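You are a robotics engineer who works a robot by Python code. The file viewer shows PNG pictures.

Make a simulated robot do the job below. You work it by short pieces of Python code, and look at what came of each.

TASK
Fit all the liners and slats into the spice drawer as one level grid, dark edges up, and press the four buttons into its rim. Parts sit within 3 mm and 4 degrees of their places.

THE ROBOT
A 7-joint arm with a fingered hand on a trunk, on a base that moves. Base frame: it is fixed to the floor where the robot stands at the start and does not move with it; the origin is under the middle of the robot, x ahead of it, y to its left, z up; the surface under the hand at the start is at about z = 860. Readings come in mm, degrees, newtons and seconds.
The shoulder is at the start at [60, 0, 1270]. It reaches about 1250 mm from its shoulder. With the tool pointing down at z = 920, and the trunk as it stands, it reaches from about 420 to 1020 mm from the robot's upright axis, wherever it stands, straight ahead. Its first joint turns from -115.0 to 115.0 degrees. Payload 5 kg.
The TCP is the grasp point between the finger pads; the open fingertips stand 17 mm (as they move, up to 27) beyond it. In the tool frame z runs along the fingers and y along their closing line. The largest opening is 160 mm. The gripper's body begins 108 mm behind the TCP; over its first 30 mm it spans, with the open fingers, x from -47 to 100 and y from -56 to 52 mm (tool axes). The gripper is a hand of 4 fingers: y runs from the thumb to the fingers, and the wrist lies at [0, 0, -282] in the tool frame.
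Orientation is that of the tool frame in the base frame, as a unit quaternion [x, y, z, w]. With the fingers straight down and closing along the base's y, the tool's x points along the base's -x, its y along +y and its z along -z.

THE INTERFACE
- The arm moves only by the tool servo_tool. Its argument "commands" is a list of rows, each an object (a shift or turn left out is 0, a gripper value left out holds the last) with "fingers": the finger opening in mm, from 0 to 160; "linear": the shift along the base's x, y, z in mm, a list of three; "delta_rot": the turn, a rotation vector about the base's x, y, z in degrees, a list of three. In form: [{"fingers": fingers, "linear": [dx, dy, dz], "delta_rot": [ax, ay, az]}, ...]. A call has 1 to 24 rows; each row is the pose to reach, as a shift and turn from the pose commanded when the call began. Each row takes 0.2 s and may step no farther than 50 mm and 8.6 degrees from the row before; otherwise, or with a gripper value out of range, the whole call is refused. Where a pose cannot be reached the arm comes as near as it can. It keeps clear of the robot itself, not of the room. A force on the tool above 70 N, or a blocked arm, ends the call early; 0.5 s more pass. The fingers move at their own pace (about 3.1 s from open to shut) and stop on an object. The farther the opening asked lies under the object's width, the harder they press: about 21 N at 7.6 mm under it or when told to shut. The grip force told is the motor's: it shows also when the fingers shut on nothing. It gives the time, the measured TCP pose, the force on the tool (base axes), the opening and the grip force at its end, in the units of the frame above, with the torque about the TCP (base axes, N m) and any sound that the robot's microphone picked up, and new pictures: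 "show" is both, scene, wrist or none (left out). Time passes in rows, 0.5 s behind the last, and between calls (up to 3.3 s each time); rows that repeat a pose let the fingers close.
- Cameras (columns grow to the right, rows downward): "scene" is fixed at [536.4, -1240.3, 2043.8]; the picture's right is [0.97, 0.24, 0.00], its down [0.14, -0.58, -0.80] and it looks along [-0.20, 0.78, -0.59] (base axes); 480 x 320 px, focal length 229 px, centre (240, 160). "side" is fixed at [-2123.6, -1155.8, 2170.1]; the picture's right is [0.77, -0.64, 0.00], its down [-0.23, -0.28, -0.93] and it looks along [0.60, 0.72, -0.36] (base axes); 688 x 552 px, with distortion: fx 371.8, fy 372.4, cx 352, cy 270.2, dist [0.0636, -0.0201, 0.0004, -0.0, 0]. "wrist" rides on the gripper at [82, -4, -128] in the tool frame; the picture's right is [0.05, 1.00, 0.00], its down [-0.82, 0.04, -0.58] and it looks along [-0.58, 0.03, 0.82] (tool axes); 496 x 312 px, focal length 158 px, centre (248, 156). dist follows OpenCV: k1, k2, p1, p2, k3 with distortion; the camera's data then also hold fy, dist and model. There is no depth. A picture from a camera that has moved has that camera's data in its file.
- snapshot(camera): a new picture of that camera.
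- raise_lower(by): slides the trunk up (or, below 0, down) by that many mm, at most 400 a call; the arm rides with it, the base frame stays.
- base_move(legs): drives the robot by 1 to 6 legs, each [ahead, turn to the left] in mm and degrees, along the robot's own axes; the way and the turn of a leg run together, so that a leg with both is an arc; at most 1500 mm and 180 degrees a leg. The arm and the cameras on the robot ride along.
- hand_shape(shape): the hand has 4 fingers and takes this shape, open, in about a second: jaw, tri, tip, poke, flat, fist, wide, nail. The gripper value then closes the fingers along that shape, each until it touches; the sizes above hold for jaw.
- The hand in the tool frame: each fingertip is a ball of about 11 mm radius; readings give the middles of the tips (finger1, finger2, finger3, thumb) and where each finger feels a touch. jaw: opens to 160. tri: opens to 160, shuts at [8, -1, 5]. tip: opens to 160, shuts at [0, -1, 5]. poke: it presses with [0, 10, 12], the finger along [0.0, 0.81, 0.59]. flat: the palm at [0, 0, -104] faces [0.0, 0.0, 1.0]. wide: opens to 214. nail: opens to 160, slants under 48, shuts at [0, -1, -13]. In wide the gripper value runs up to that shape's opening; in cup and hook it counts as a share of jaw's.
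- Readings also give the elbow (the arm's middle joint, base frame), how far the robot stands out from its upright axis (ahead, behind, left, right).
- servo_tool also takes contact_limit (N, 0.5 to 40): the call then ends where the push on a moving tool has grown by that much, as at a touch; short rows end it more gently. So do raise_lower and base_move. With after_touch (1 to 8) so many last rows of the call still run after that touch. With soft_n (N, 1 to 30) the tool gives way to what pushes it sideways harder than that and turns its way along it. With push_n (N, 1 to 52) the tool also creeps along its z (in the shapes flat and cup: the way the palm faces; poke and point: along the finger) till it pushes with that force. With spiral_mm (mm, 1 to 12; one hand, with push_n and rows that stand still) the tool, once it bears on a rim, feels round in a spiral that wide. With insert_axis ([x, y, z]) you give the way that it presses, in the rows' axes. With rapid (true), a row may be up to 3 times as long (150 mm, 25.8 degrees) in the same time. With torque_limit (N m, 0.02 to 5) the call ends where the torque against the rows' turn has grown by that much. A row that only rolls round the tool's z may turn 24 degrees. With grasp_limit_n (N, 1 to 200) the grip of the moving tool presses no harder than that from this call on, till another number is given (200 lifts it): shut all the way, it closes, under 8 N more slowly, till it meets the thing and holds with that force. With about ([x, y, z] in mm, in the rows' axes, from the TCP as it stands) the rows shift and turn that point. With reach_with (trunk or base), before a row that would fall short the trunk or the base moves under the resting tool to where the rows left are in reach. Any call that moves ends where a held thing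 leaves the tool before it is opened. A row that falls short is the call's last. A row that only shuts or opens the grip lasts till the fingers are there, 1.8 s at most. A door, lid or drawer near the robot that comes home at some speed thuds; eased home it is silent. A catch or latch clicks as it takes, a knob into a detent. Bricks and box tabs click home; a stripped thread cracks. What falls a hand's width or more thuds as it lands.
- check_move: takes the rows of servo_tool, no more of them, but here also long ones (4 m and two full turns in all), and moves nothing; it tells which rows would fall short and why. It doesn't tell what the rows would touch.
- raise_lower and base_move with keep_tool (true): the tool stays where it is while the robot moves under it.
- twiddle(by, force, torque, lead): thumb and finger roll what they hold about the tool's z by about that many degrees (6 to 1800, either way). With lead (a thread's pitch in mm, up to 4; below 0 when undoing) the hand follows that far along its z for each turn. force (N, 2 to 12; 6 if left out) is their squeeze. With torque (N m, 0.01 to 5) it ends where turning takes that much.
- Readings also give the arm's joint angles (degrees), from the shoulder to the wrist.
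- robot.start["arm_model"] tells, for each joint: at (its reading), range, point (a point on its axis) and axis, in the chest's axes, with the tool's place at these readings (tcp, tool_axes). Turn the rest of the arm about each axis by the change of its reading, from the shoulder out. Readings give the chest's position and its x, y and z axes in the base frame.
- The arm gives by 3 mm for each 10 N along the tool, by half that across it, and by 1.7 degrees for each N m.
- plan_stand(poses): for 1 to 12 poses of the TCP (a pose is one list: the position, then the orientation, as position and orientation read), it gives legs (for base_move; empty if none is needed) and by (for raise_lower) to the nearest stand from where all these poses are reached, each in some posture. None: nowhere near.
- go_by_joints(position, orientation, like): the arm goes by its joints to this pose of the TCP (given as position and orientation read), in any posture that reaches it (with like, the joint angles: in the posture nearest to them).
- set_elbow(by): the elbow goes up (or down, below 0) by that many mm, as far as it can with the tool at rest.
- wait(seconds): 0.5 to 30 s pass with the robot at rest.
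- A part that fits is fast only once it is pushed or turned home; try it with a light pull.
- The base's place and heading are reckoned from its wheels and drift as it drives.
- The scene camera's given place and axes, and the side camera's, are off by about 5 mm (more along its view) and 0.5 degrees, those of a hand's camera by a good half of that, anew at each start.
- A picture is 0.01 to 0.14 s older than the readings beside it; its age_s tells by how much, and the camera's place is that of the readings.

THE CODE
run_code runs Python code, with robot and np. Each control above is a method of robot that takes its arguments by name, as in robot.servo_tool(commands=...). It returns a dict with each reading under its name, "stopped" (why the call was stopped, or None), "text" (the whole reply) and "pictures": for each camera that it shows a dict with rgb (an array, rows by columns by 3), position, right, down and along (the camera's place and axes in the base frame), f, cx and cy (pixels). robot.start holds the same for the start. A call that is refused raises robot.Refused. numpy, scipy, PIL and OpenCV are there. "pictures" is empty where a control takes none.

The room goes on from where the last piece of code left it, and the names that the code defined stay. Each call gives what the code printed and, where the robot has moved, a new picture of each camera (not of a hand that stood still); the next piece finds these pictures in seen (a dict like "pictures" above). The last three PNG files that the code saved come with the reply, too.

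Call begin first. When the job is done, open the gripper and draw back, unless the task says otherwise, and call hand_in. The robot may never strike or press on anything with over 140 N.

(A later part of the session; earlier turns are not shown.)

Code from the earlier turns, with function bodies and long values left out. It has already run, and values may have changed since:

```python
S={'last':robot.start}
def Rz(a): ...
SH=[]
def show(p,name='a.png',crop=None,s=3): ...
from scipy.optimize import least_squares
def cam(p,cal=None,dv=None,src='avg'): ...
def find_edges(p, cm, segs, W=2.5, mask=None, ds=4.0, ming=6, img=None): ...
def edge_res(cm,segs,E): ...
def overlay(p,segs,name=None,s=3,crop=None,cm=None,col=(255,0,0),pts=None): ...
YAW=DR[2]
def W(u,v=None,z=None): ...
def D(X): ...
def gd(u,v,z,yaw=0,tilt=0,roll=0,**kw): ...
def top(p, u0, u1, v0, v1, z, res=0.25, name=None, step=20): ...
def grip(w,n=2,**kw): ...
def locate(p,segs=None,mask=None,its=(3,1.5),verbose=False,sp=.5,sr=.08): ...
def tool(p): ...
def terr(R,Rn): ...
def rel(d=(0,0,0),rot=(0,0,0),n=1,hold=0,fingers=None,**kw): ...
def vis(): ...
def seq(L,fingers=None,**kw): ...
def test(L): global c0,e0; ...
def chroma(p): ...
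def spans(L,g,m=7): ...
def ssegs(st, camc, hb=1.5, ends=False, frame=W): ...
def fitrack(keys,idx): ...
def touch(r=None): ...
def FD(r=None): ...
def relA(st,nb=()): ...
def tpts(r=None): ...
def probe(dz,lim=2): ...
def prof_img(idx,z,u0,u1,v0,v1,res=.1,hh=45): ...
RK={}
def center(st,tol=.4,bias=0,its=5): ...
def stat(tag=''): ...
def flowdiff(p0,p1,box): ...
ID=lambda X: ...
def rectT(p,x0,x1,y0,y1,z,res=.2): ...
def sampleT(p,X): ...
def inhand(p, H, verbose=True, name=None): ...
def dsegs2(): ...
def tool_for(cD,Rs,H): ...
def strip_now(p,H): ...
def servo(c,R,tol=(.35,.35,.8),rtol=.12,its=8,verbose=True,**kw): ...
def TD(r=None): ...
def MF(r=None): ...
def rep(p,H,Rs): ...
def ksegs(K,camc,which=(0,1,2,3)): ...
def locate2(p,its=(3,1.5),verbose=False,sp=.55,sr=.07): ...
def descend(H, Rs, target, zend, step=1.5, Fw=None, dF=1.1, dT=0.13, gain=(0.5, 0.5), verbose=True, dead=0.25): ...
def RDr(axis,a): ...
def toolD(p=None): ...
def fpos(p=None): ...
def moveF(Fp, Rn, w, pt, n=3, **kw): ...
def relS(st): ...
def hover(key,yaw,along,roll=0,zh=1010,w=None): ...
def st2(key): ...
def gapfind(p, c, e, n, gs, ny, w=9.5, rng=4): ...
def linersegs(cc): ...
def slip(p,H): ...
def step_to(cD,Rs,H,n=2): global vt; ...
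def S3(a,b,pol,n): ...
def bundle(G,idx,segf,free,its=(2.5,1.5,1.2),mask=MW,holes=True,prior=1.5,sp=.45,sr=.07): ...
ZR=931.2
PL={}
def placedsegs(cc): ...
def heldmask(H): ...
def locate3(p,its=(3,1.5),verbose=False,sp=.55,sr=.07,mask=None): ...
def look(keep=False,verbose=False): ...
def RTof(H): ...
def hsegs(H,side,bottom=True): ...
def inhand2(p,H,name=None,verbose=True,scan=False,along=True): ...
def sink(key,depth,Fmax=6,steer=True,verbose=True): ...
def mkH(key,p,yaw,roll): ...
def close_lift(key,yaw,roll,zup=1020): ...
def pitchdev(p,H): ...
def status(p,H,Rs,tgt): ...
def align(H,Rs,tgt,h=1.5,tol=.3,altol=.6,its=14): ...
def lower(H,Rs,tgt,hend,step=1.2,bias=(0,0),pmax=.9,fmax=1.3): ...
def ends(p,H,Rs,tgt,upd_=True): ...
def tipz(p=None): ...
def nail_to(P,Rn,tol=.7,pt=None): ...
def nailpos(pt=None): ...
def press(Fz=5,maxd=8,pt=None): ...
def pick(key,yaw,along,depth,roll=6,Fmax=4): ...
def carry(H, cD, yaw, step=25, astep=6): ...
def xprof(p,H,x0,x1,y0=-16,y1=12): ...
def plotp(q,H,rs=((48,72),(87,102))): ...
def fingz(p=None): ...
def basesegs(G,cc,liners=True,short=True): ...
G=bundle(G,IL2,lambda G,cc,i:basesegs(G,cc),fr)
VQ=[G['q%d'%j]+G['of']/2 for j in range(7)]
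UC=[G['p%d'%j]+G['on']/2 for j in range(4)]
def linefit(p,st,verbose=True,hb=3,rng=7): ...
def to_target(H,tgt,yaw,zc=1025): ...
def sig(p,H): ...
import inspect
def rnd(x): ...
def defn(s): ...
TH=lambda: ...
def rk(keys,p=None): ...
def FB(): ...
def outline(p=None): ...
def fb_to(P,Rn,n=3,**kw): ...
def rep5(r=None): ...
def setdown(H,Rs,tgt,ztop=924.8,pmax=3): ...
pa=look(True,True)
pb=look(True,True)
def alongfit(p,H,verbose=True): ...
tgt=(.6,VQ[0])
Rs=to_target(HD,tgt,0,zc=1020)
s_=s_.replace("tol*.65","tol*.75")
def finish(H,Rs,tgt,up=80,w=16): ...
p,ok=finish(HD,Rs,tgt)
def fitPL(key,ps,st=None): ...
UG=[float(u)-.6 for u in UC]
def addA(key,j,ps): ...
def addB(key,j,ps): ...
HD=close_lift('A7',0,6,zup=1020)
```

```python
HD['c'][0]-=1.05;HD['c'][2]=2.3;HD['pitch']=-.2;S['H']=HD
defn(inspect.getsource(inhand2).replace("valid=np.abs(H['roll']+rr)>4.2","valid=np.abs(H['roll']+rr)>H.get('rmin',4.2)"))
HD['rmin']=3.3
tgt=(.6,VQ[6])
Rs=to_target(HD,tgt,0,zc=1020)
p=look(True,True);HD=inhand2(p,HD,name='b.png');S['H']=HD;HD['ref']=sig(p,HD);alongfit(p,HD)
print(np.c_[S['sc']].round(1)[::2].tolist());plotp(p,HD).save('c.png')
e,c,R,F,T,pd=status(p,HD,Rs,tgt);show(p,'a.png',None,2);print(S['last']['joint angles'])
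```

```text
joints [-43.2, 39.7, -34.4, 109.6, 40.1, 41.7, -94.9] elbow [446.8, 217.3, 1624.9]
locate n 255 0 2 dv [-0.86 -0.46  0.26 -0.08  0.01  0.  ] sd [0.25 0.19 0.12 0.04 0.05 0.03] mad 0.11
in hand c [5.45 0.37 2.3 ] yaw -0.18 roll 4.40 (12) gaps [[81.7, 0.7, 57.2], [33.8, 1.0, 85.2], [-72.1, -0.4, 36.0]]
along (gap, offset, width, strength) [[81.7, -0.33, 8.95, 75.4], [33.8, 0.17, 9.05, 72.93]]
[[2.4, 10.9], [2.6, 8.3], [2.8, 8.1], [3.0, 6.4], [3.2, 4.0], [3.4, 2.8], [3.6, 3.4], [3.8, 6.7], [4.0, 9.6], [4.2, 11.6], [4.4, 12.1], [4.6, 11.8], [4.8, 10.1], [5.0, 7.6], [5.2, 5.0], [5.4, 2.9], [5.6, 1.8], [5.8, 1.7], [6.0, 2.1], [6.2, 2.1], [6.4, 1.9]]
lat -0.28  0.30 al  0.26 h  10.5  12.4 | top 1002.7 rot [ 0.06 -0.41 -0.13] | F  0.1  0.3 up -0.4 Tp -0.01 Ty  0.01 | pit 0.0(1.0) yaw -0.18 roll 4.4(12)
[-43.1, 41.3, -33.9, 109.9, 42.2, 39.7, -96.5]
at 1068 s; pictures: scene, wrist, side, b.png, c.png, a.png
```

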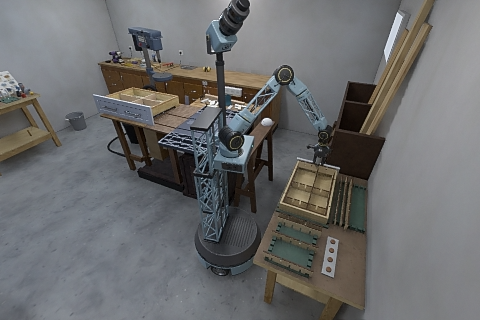

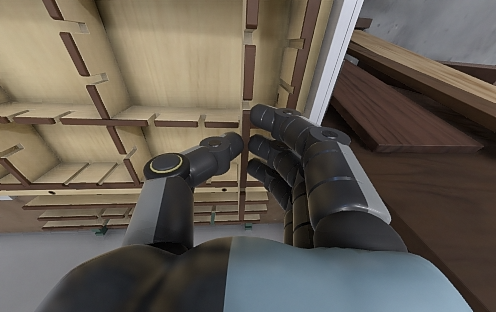

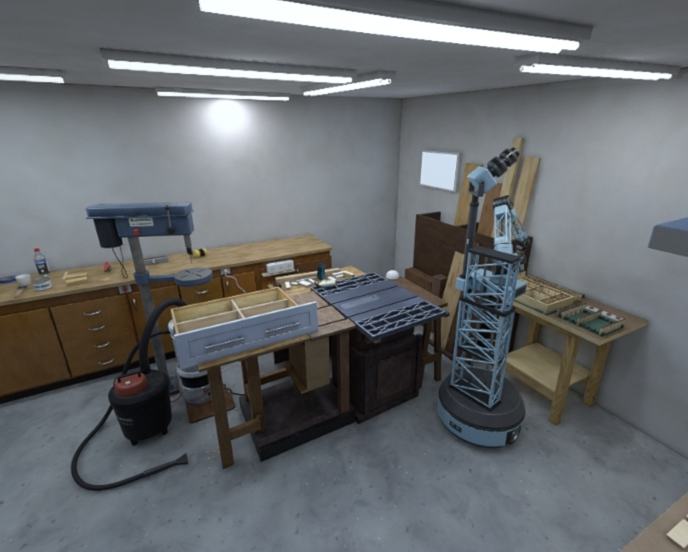

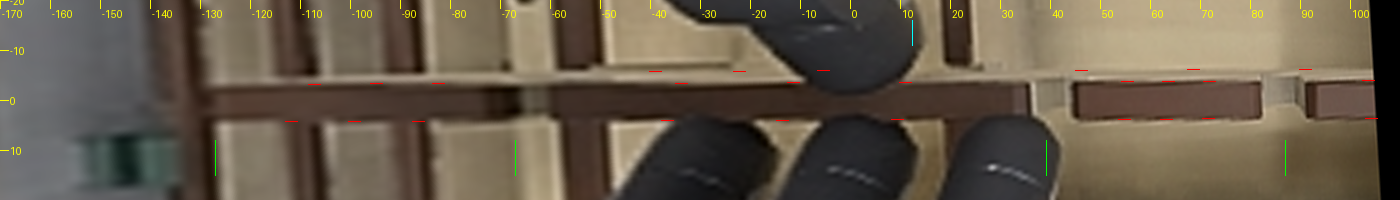

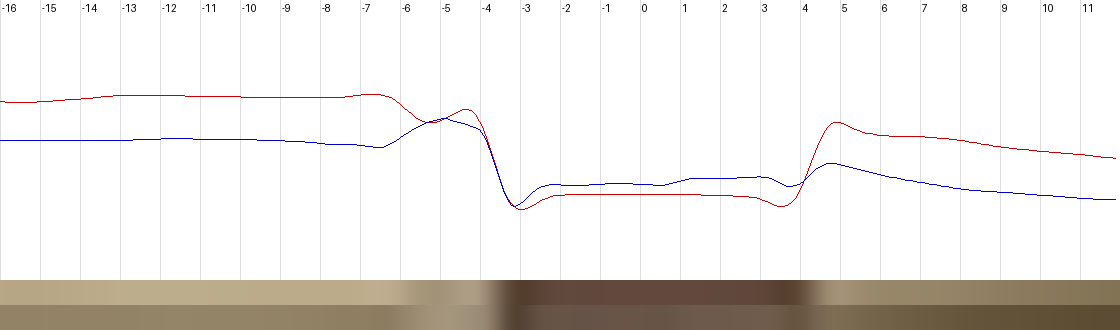

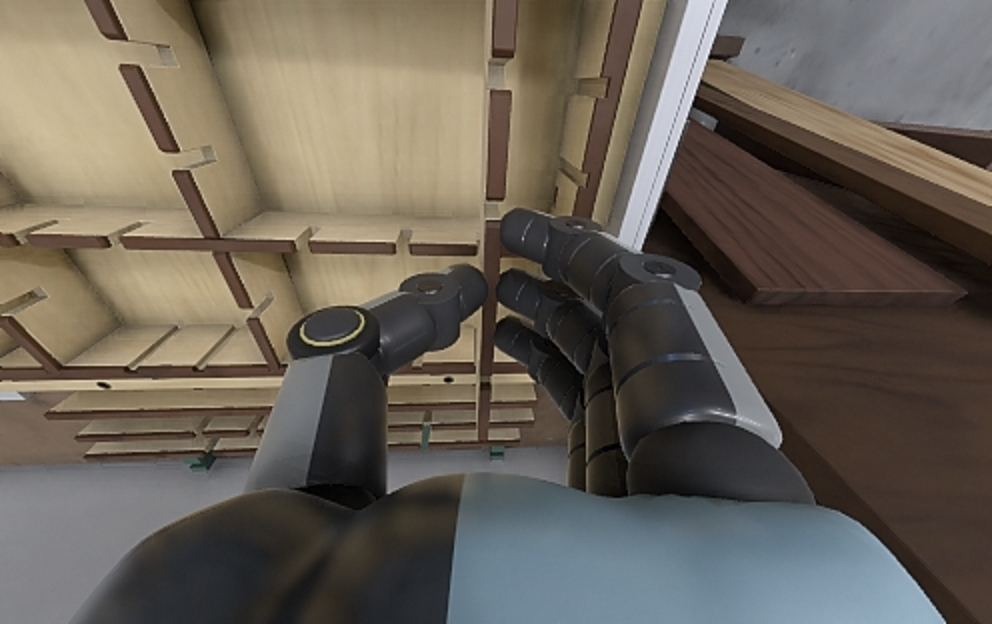

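```python
HD['c'][0]-=.1
def insert(H,Rs,tgt,tol=.6,altol=.5):
    p,ok=align(H,Rs,tgt,h=2,tol=tol,altol=altol);print('aligned',ok,'pitch %.2f'%H['pitch'])
    if not ok: return p,False
    p,ok=lower(H,Rs,tgt,-7,pmax=1.0);print('entered',ok)
    if not ok: return p,False
    return finish(H,Rs,tgt)
p,ok=insert(HD,Rs,tgt);show(p,'a.png',None,2)
top(p,-155,155,128,208,931.2,.25,'b.png',step=20)
```

```text
lat -0.26  0.23 al  0.16 h  10.5  12.4 | top 1002.7 rot [ 0.09 -0.4  -0.11] | F  0.1  0.3 up -0.4 Tp -0.01 Ty  0.01 | pit 0.0(1.0) yaw -0.16 roll 4.4(12)
lat  0.06  0.62 al  0.49 h   4.2   3.9 | top 995.3 rot [ 0.31  0.06 -0.12] | F -0.5 -0.1 up -0.7 Tp  0.00 Ty  0.01 | pit 0.0(1.0) yaw -0.21 roll 4.4(13)
lat  0.13  0.94 al  0.56 h   2.8   2.7 | top 994.0 rot [ 0.25  0.03 -0.18] | F -0.3 -0.1 up  0.1 Tp -0.03 Ty  0.01 | pit 0.0(1.0) yaw -0.23 roll 4.4(13)
lat -0.40  0.34 al -0.01 h   2.4   2.3 | top 993.6 rot [ 0.2   0.03 -0.16] | F  0.1  0.0 up  0.3 Tp  0.01 Ty -0.01 | pit 0.0(1.0) yaw -0.23 roll 4.3(12)
aligned True pitch -0.20
lat -0.40  0.34 al -0.00 h   2.4   2.3 | top 993.6 rot [ 0.19  0.03 -0.16] | F  0.1  0.0 up  0.3 Tp  0.01 Ty -0.01 | pit 0.0(1.0) yaw -0.23 roll 4.3(14)
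lat -0.22  0.64 al  0.03 h   1.0   0.9 | top 992.2 rot [ 0.22  0.02 -0.19] | F -0.1 -0.1 up -0.2 Tp  0.02 Ty -0.01 | pit 0.0(1.0) yaw -0.22 roll 4.3(13)
lat -0.63  0.14 al -0.15 h  -0.1  -0.3 | top 991.0 rot [ 0.21  0.04 -0.17] | F -0.1  0.1 up -0.1 Tp  0.05 Ty  0.00 | pit 0.0(1.0) yaw -0.22 roll 4.3(14)
lat -0.51  0.26 al  0.66 h  -1.1  -1.2 | top 990.1 rot [ 0.2   0.02 -0.17] | F  0.3  0.1 up -0.0 Tp  0.03 Ty  0.00 | pit 0.0(1.0) yaw -0.22 roll 4.3(13)
lat -0.85 -0.16 al  0.09 h  -2.0  -2.3 | top 989.1 rot [ 0.23  0.05 -0.15] | F -0.2 -0.1 up -0.4 Tp  0.00 Ty  0.01 | pit 0.0(1.0) yaw -0.22 roll 4.3(14)
lat -0.49  0.12 al -0.12 h  -3.5  -3.8 | top 987.5 rot [ 0.28  0.07 -0.13] | F -0.1 -0.3 up  0.2 Tp -0.01 Ty -0.01 | pit 0.0(1.0) yaw -0.22 roll 4.3(14)
lat -0.27  0.32 al -0.17 h  -3.9  -4.2 | top 987.1 rot [ 0.24  0.06 -0.13] | F -0.1 -0.2 up -0.2 Tp -0.02 Ty -0.01 | pit 0.0(1.0) yaw -0.21 roll 4.3(14)
lat -0.62  0.44 al -0.06 h  -5.4  -5.5 | top 985.7 rot [ 0.48  0.03 -0.23] | F  0.2 -0.2 up -0.0 Tp  0.01 Ty -0.01 | pit -0.3(1.0) yaw -0.32 roll 4.6(14)
lat -0.30  0.35 al -0.26 h  -6.8  -7.1 | top 984.2 rot [ 0.58  0.05 -0.14] | F -0.1 -0.0 up -0.2 Tp  0.00 Ty  0.00 | pit -0.3(1.0) yaw -0.27 roll 4.6(15)
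entered True
lat -0.30  0.34 al -0.25 h  -6.8  -7.1 | top 984.2 rot [ 0.59  0.05 -0.14] | F -0.1 -0.0 up -0.2 Tp  0.00 Ty  0.00 | pit -0.3(1.0) yaw -0.26 roll 4.7(14)
lat -0.90  0.39 al -0.75 h -10.3 -10.4 | top 980.8 rot [ 0.25  0.02 -0.28] | F -0.1  0.1 up  0.2 Tp -0.04 Ty  0.01 | pit 0.0(1.0) yaw -0.39 roll 4.3(14)
lat -0.96  0.39 al -0.00 h -13.2 -13.4 | top 977.9 rot [ 0.07  0.03 -0.29] | F  0.2  0.1 up -0.2 Tp -0.01 Ty  0.06 | pit 0.0(1.0) yaw -0.39 roll 4.2(13)
lat  0.15  0.38 al -0.06 h -17.2 -17.4 | top 973.9 rot [ 0.85  0.04 -0.05] | F -0.3 -0.6 up  0.1 Tp  0.04 Ty  0.02 | pit -0.5(0.9) yaw -0.21 roll 4.9(12)
lat  0.16  0.34 al  0.21 h -20.8 -21.2 | top 970.2 rot [ 0.6   0.08 -0.04] | F -0.2 -0.3 up -0.0 Tp -0.01 Ty  0.04 | pit -0.3(0.9) yaw -0.20 roll 4.6(13)
lat  0.09  0.47 al  0.24 h -24.2 -24.4 | top 966.9 rot [ 0.92  0.05 -0.08] | F -0.3 -0.5 up  0.5 Tp  0.00 Ty  0.06 | pit -0.5(0.9) yaw -0.21 roll 5.0(12)
lat -0.02  0.47 al -0.20 h -28.3 -28.6 | top 962.7 rot [ 0.54  0.07 -0.11] | F -0.1 -0.5 up  0.1 Tp -0.01 Ty  0.02 | pit -0.3(1.0) yaw -0.22 roll 4.6(11)
lat -0.29  0.39 al  0.19 h -30.8 -31.3 | top 960.1 rot [ 0.21  0.12 -0.15] | F -0.4  0.3 up -0.5 Tp -0.02 Ty  0.01 | pit -0.3(0.9) yaw -0.22 roll 4.3(11)
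lat -0.19  0.40 al  0.41 h -34.4 -34.7 | top 956.7 rot [ 0.54  0.06 -0.13] | F -0.2 -0.4 up  0.3 Tp -0.03 Ty  0.01 | pit -0.3(0.9) yaw -0.21 roll 4.7(8)
lat -0.20  0.75 al -0.06 h -38.9 -39.2 | top 952.1 rot [-0.75  0.07 -0.21] | F  0.1  0.1 up -0.1 Tp -0.02 Ty  0.03 | pit 0.5(0.9) yaw -0.27 roll 3.4(7)
lat -0.65  0.42 al  0.01 h -38.9 -39.2 | top 952.1 rot [ 0.04  0.08 -0.23] | F  0.2 -0.2 up -0.0 Tp -0.01 Ty  0.01 | pit 0.0(0.9) yaw -0.30 roll 4.1(7)
lat -0.60  0.43 al  0.01 h -38.9 -39.2 | top 952.1 rot [ 0.08  0.08 -0.23] | F -0.2  0.3 up  0.2 Tp  0.00 Ty  0.02 | pit 0.0(0.9) yaw -0.29 roll 4.2(6)
lat -0.06  0.66 al -0.03 h -40.3 -40.6 | top 950.7 rot [-0.42  0.06 -0.16] | F -0.5 -0.7 up -0.2 Tp  0.00 Ty -0.02 | pit 0.3(0.9) yaw -0.24 roll 3.7(7)
True tip z 932.7101927807673
 [  6.45 168.01 952.8 ] w 17.7 gf 0.0 T [0.02, 0.0, 0.0] ['mean force: [0.06, -0.06, -0.21]'] 
locate n 272 0 1 dv [ 0.26 -0.94  0.87 -0.05 -0.01 -0.05] sd [0.27 0.2  0.14 0.04 0.05 0.03] mad 0.10
at 1094 s; pictures: scene, wrist, side, a.png, b.png
```

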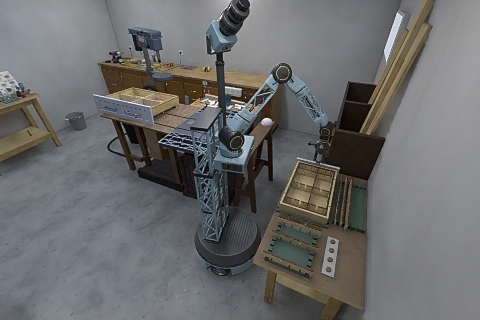

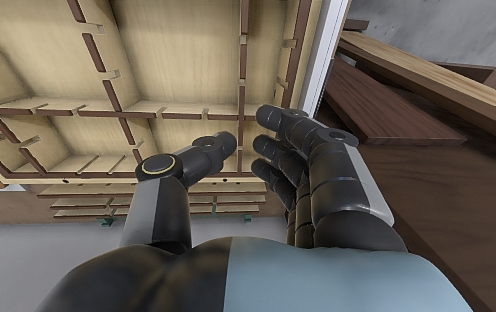

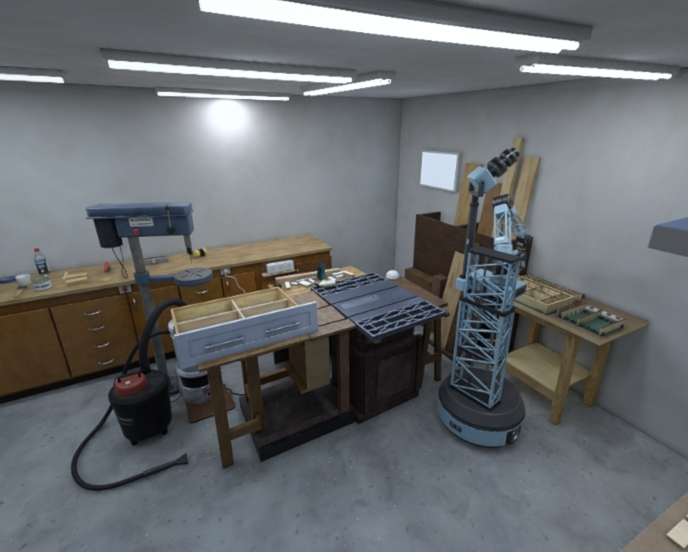

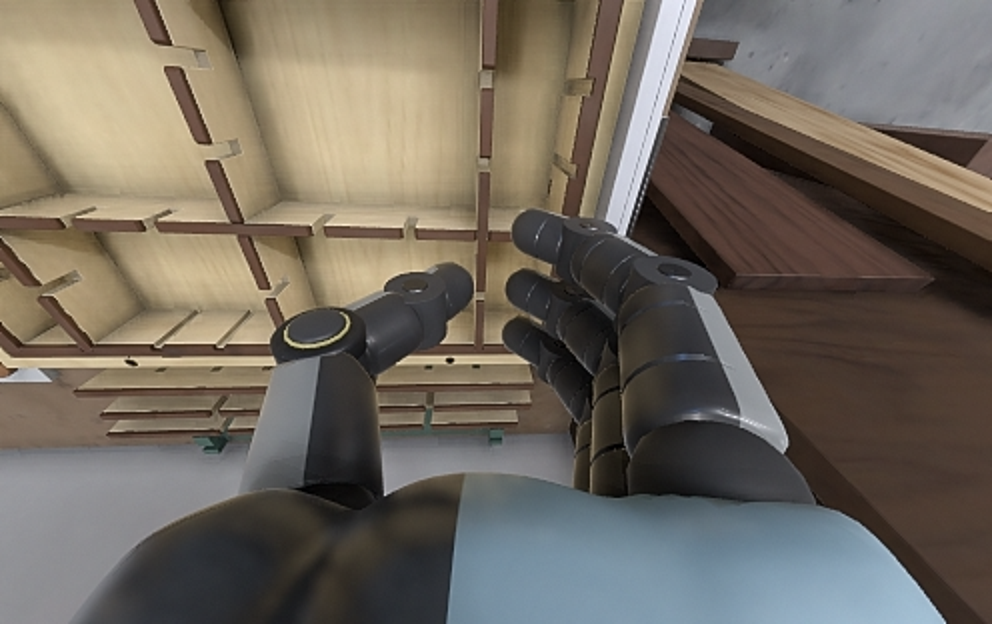

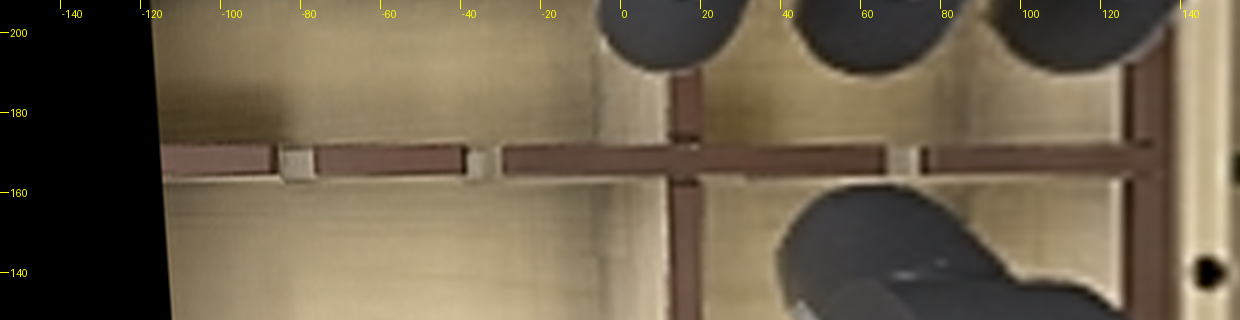

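```python
addA('A7',6,[p])
gd(150,60,1050,-45);gd(232,0,1030,-90,hold=1)
p=look(True,True);RK['B0']['c'][0]=196.3;RK['B2']['c'][0]=266;print(rk(['B0','B3','B2'],p))
pick('B3',-90,0,3,roll=5.5)
p=look();print(rk(['B0','B3','B2'],p));show(p,'a.png',(110,0,390,250),4)
```

```text
A7 offset -0.06 angle 0.09 n [55] mad 0.15
locate n 322 0 1 dv [-0.85  0.31  0.18 -0.02 -0.03  0.08] sd [0.13 0.28 0.36 0.04 0.04 0.03] mad 0.13
[np.float64(196.8), np.float64(231.9), np.float64(265.6)]
centred off 0.20 [231.8   -0.39 948.38] line [-0.1  0.   0. ]
ori err [ 0.02  0.09 -0.06] along [0.   0.39 0.  ]
centred off -0.04 [232.04  -0.09 936.62] line [-0.1  0.   0. ]
off -0.18 [232.98  -1.49 925.31] -0.9 [ 0.3 -0.2  4.6] 8.9 [[29.5, 7.1], [29.6, 6.9], [29.6, 6.8], [-32.0, 0.8]]
off 0.04 [233.46  -0.3  924.43] -1.6 [ 0.1 -0.2  3.3] 5.6 [[22.4, 4.9], [22.6, 5.9], [20.2, 6.0], [-20.2, 2.2]]
[np.float64(196.6), np.float64(232.0), np.float64(265.2)]
at 1112 s; pictures: scene, wrist, side, a.png
```

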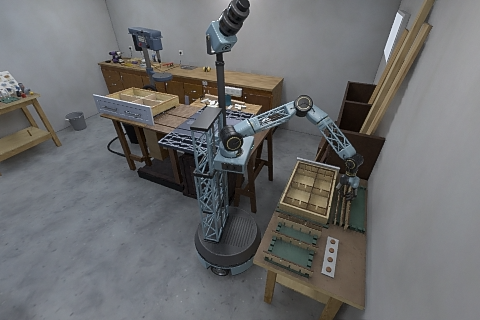

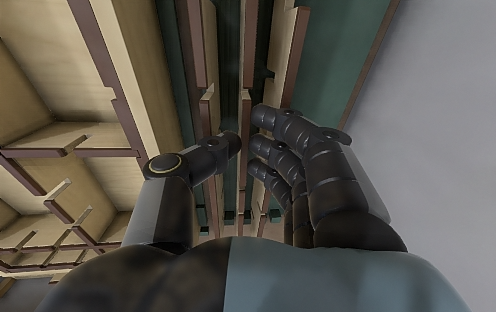

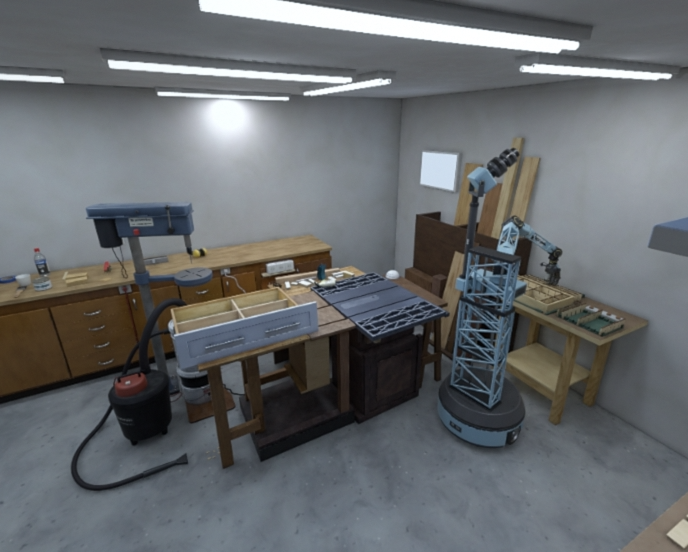

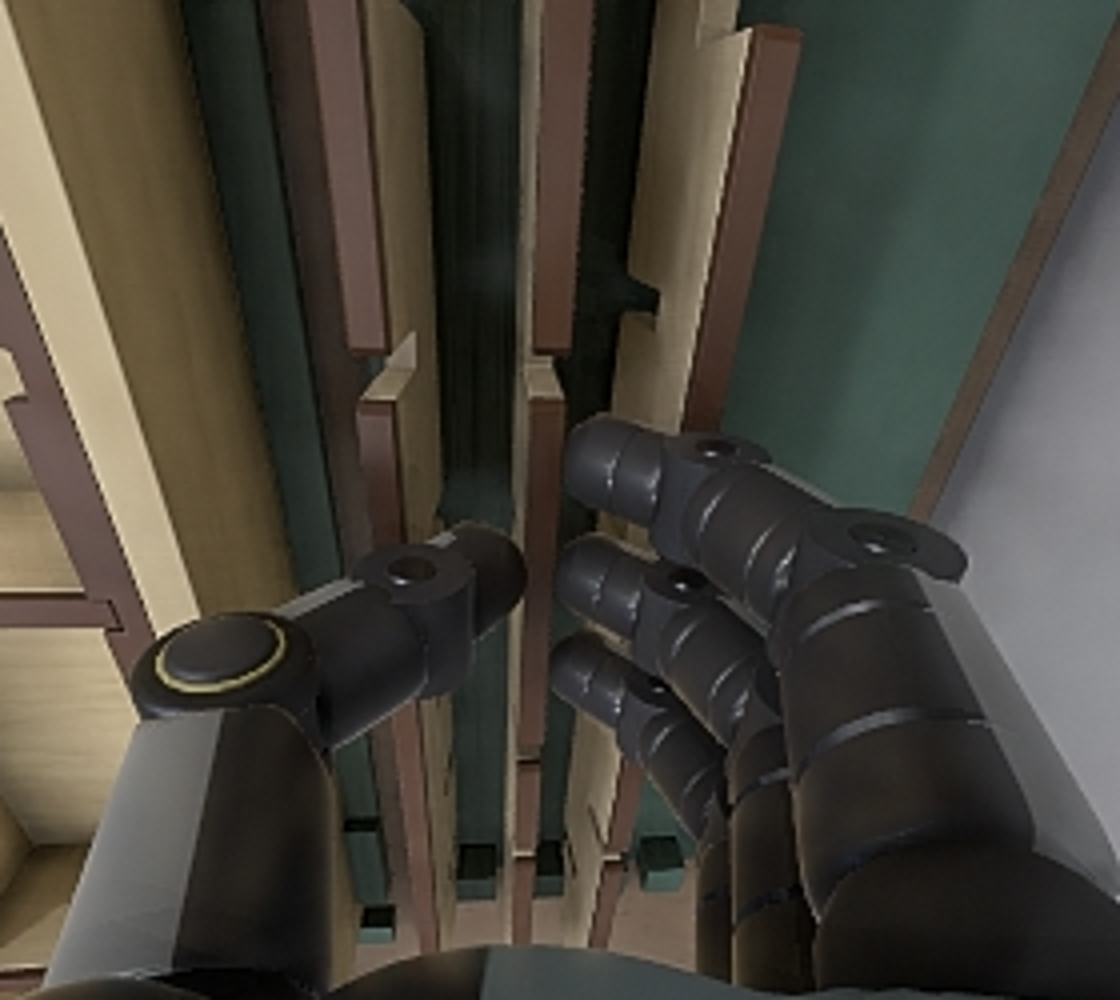

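```python
rel((0,0,-1.2),hold=2);st2('B3')
S['yaw']=YAW-90
HD=close_lift('B3',-90,5.5,zup=1025);HD['gaps']=[-119.7,-67.7,46.2,112.2];HD['ref']=sig(SH[-1],HD);print(HD['wt']);o=alongfit(SH[-1],HD)
```

```text
off 0.17 [233.33  -0.29 924.27] -1.5 [-0.6 -0.6  4.9] 6.7 [[26.3, 5.4], [24.1, 4.2], [23.2, 5.8], [-24.8, 1.1]]
off 0.20 [232.8   -0.39 922.35] -1.0 [ 0.5 -0.6  3.7] 5.2 [[5.4, 5.2], [4.8, 5.5], [4.6, 4.6], [-3.6, 4.0]]
[ 0.   0.4 -1.2] 5.0 [[3.1, 4.4], [4.5, 5.6], [4.3, 4.9], [-3.2, 4.2]]
[ 0.1  0.1 -1.4] 5.0 [[3.8, 5.4], [4.1, 4.8], [3.8, 5.9], [-4.3, 4.3]]
 [ 230.78    0.01 1023.3 ] w 4.2 gf 21.1 T [0.01, 0.01, 0.01] ['mean force: [-0.13, 0.06, -1.12]', 'touch: [[29.9, 4.1, 6.0], [-0.1, 4.0, 5.2], [-29.8, 3.9, 4.9], [-0.1, -3.4, 3.3]]'] 
in hand c [0.38 0.18 1.89] yaw -0.23 roll 5.36 (101) gaps [[-119.5, 2.7, 6.2], [-67.5, 1.6, 22.4], [46.7, 2.0, 89.6]]
1.12
along (gap, offset, width, strength) [[46.2, 1.82, 9.35, 60.23]]
at 1119 s; pictures: scene, wrist, side, b.png, a.png
```

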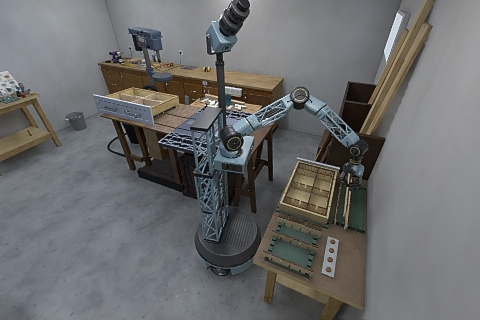

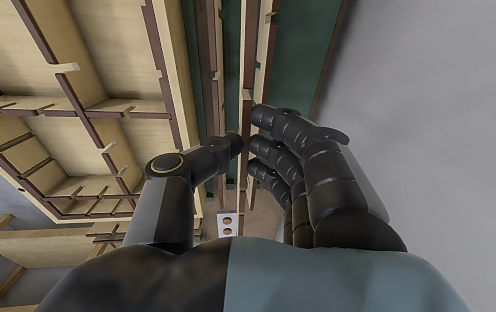

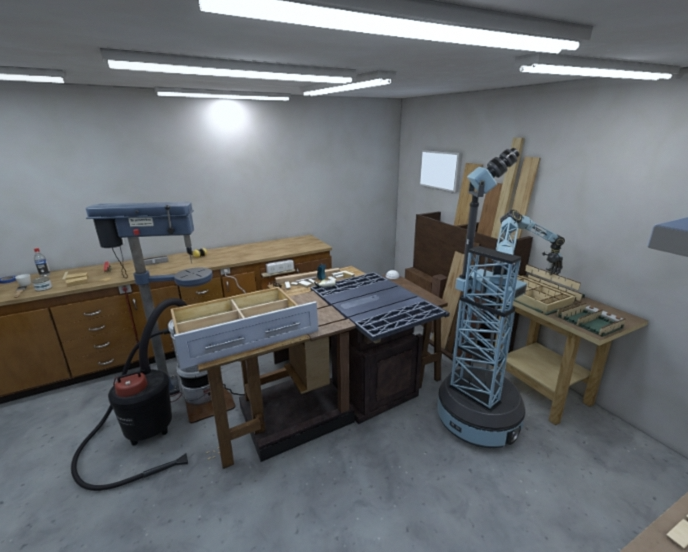

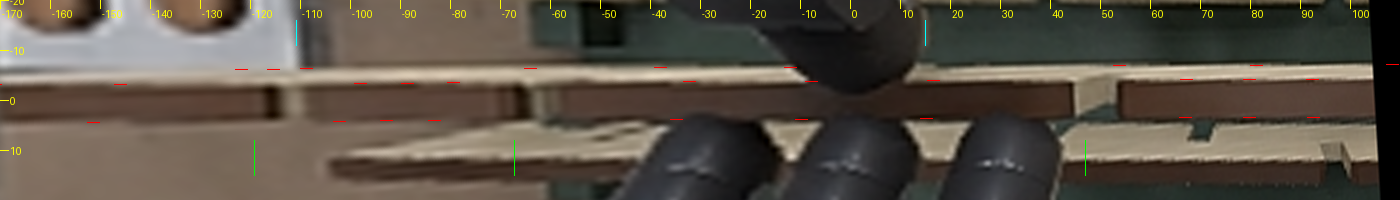

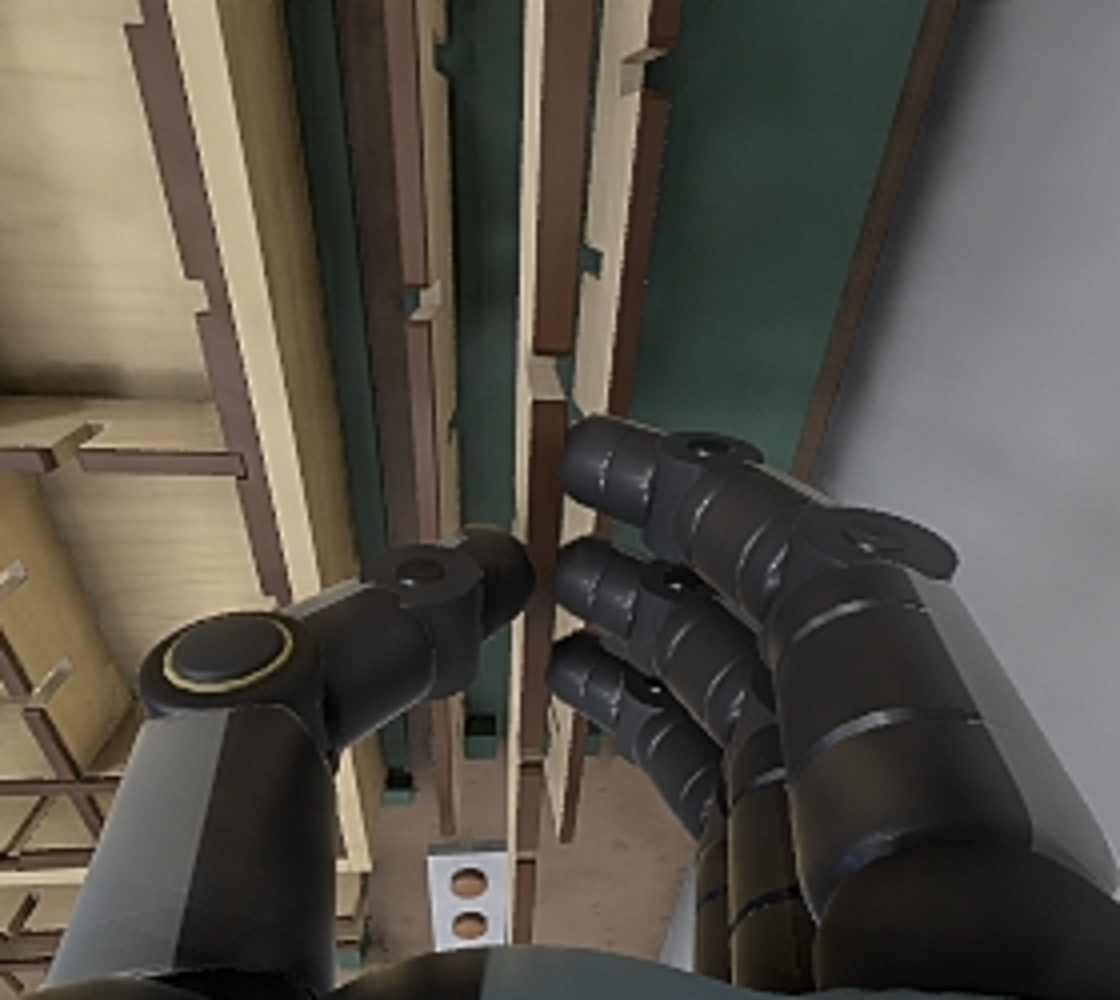

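```python
HD['c'][0]=1.7;HD['c'][2]=4.0;HD['pitch']=.1;HD['rmin']=3.5;S['H']=HD
tgt=(UC[0],.3)
Rs=to_target(HD,tgt,-90,zc=1020)
p=look(True,True);HD=inhand2(p,HD,name='b.png');S['H']=HD;HD['ref']=sig(p,HD);alongfit(p,HD)
print(np.c_[S['sc']].round(1)[::2].tolist());plotp(p,HD).save('c.png')
e,c,R,F,T,pd=status(p,HD,Rs,tgt);show(p,'a.png',None,2);print(S['last']['joint angles'])
```

```text
joints [-55.8, 37.4, -57.8, 133.1, 61.1, 34.5, -37.3] elbow [385.6, 243.5, 1650.7]
locate n 282 0 0 dv [-0.51 -0.86  1.11  0.05  0.02  0.02] sd [0.22 0.27 0.18 0.04 0.04 0.03] mad 0.14
in hand c [1.7  0.33 4.  ] yaw -0.19 roll 5.48 (51) gaps [[-119.7, 2.1, 36.2], [-67.7, -2.0, 29.6], [46.2, 0.7, 107.7]]
along (gap, offset, width, strength) [[46.2, 0.05, 9.5, 98.83]]
[[3.4, 6.1], [3.6, 3.7], [3.8, 3.8], [4.0, 4.0], [4.2, 4.2], [4.4, 4.3], [4.6, 10.3], [4.8, 21.4], [5.0, 33.4], [5.2, 43.5], [5.4, 50.0], [5.6, 50.9], [5.8, 45.7], [6.0, 35.3], [6.2, 23.0], [6.4, 11.1], [6.6, 5.8], [6.8, 4.4], [7.0, 3.3], [7.2, 2.6], [7.4, 1.7]]
lat -1.99 -3.63 al  0.40 h  10.6  12.1 | top 1002.6 rot [ 0.38 -0.19  0.2 ] | F  0.1 -0.1 up -0.5 Tp  0.01 Ty -0.01 | pit 0.0(1.0) yaw -0.19 roll 5.5(51)
[-54.3, 38.8, -55.2, 133.4, 63.1, 33.0, -38.6]
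at 1124 s; pictures: scene, wrist, side, b.png, c.png, a.png
```

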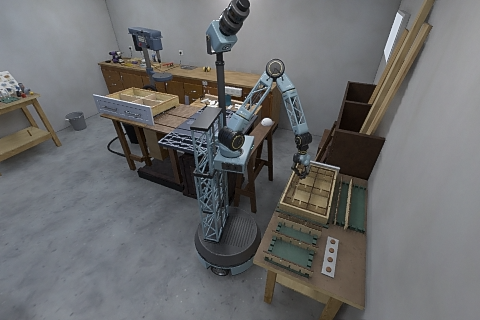

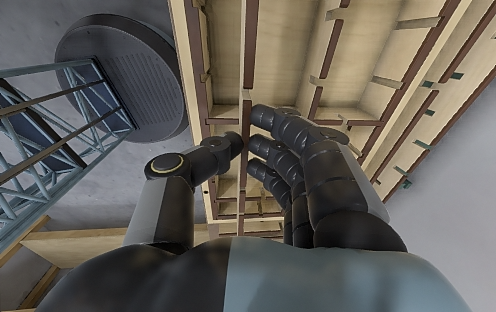

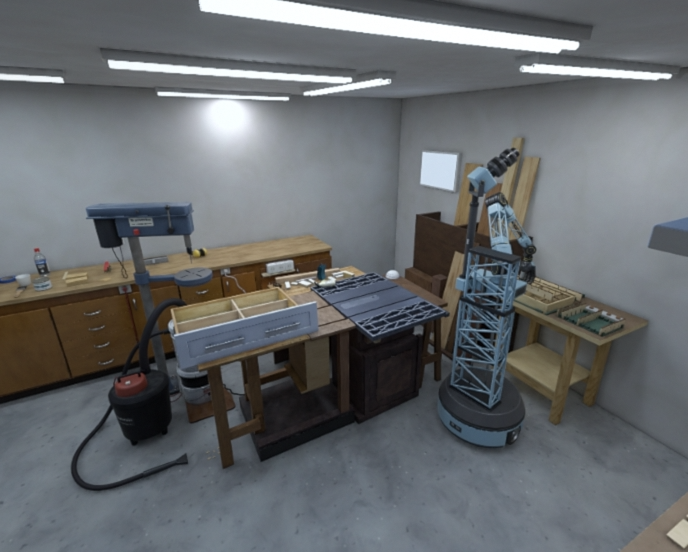

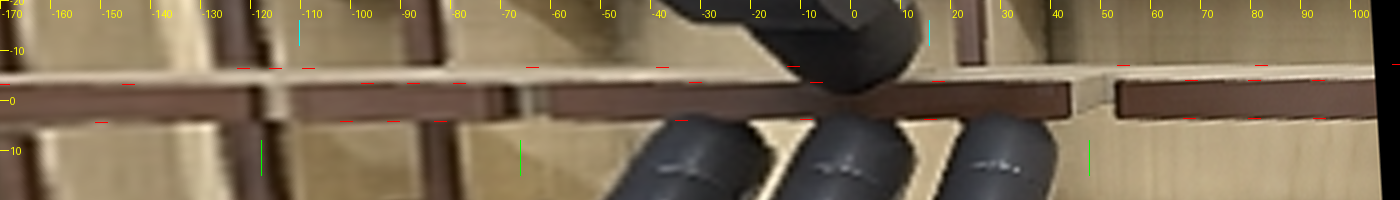

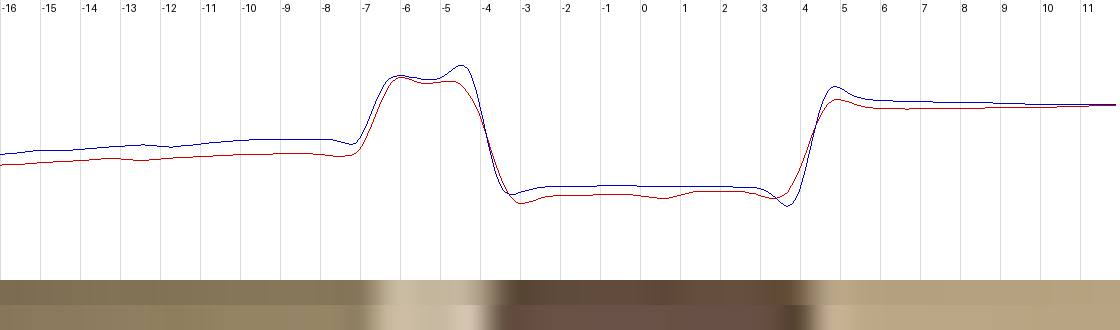

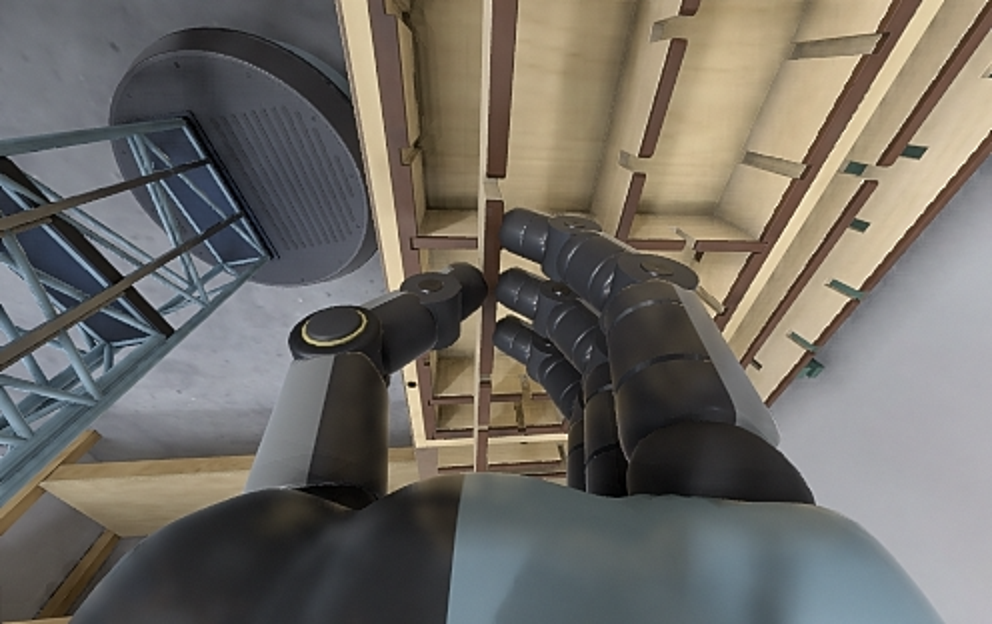

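```python
def visible_segs(s2,cc):
    out=[]
    for A,B,pol,n in s2:
        a,b=D(A),D(B);ok=True
        lo,hi=(a,b) if a[2]<b[2] else (b,a);zmin=lo[2]
        for st in PL.values():
            ax=1 if abs(st['ang'])<45 else 0;q=st['c'][ax]
            if abs(a[ax]-q)<7 and abs(b[ax]-q)<7: ok=False;break
            for qq in (q-3.7,q+3.7):
                t=(qq-cc[ax])/(a[ax]-cc[ax]+1e-9)
                if 0<t<1: zmin=max(zmin,cc[2]+(ZR-cc[2])/t+2)
        if not ok or hi[2]-zmin<8: continue
        if zmin>lo[2]: lo=lo+(hi-lo)*(zmin-lo[2])/(hi[2]-lo[2])
        out.append((W(lo),W(hi),pol,n))
    return out
s_=inspect.getsource(locate3).replace("    if any(k in PL for k in ('A0','A1','A3','A4','A7','A8')): s2=[]\n","    s2=visible_segs(s2,cc)\n")
defn(s_)
p=look(True,True)
cc=D(cam(p)[1]);s1,s2=basesegs(G,cc);overlay(p,visible_segs(s2,cc)+placedsegs(cc),'a.png',3,crop=(130,0,496,250))
p,ok=align(HD,Rs,tgt,h=2,tol=.55,altol=.45);print('aligned',ok,'pitch %.2f'%HD['pitch'])
if ok: p,ok=lower(HD,Rs,tgt,-7,pmax=.7);print('entered',ok)
```

```text
locate n 282 54 0 dv [-0.49 -0.83  1.12  0.05  0.02  0.03] sd [0.21 0.22 0.18 0.04 0.04 0.03] mad 0.13
lat -2.04 -3.52 al  0.40 h  10.7  12.2 | top 1002.6 rot [ 0.39 -0.19  0.18] | F  0.1 -0.1 up -0.5 Tp  0.01 Ty -0.01 | pit 0.0(1.0) yaw -0.19 roll 5.5(44)
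lat  0.40 -1.42 al -0.08 h   4.5   6.2 | top 996.5 rot [ 0.34 -0.21  0.23] | F  0.3 -0.2 up -0.5 Tp -0.04 Ty -0.03 | pit 0.0(1.0) yaw -0.18 roll 5.5(50)
lat  0.51 -1.20 al  0.13 h   3.0   4.7 | top 995.1 rot [ 0.34 -0.21  0.21] | F  0.3  0.2 up -0.0 Tp  0.01 Ty  0.02 | pit 0.0(1.0) yaw -0.17 roll 5.5(45)
lat  1.39 -0.12 al -0.15 h   2.2   3.6 | top 994.1 rot [ 0.36 -0.17  0.19] | F -0.4 -0.0 up -0.1 Tp -0.02 Ty  0.02 | pit 0.0(1.0) yaw -0.17 roll 5.5(43)
lat -0.77  2.17 al -0.16 h   1.4   3.3 | top 993.6 rot [ 0.33 -0.23 -0.36] | F  0.2 -0.6 up -0.3 Tp -0.02 Ty  0.00 | pit 0.0(1.0) yaw -0.20 roll 5.5(44)
lat  1.42  0.05 al  0.15 h   3.1   3.1 | top 994.3 rot [-0.08 -0.01  0.17] | F  0.3 -0.4 up -0.3 Tp  0.02 Ty -0.02 | pit 0.0(1.0) yaw -0.20 roll 5.5(39)
lat -0.31 -1.88 al -0.39 h   2.3   2.1 | top 993.4 rot [-0.17  0.03  0.19] | F -0.3  0.1 up -0.2 Tp  0.01 Ty  0.03 | pit -0.2(1.0) yaw -0.14 roll 5.4(49)
lat  1.20 -0.63 al  0.04 h   2.4   2.6 | top 993.7 rot [-0.18 -0.02  0.23] | F -0.1 -0.2 up -0.5 Tp -0.00 Ty  0.00 | pit -0.2(1.0) yaw -0.14 roll 5.4(44)
lat -2.02  0.07 al  0.39 h   2.0   2.0 | top 993.2 rot [-0.19  0.   -0.26] | F -0.0 -0.4 up -0.2 Tp -0.01 Ty  0.01 | pit -0.2(1.0) yaw -0.13 roll 5.4(50)
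lat -0.16  2.10 al -0.08 h   1.2   1.5 | top 992.6 rot [-0.26 -0.04 -0.28] | F  0.1 -0.2 up -0.2 Tp  0.00 Ty  0.01 | pit -0.2(1.0) yaw -0.15 roll 5.3(40)
lat  0.52 -0.67 al  0.44 h   2.2   1.9 | top 993.2 rot [-0.34  0.04  0.15] | F  0.3 -0.5 up  0.1 Tp  0.00 Ty  0.00 | pit 0.0(1.0) yaw -0.24 roll 5.1(43)
lat  0.48 -0.63 al  0.46 h   2.1   1.9 | top 993.2 rot [-0.34  0.03  0.14] | F  0.3 -0.0 up -0.4 Tp  0.01 Ty  0.01 | pit 0.0(1.0) yaw -0.25 roll 5.1(43)
lat  1.21  0.04 al -0.38 h   2.7   2.4 | top 993.8 rot [-0.36  0.04  0.14] | F  0.1  0.2 up -0.3 Tp  0.02 Ty -0.01 | pit 0.0(1.0) yaw -0.25 roll 5.1(39)
lat -0.84  2.41 al  0.18 h   2.1   2.5 | top 993.5 rot [-0.43 -0.05 -0.4 ] | F  0.4  0.3 up  0.0 Tp -0.02 Ty -0.05 | pit 0.0(1.0) yaw -0.31 roll 5.1(40)
aligned False pitch 0.10
at 1144 s; pictures: scene, wrist, side, a.png
```

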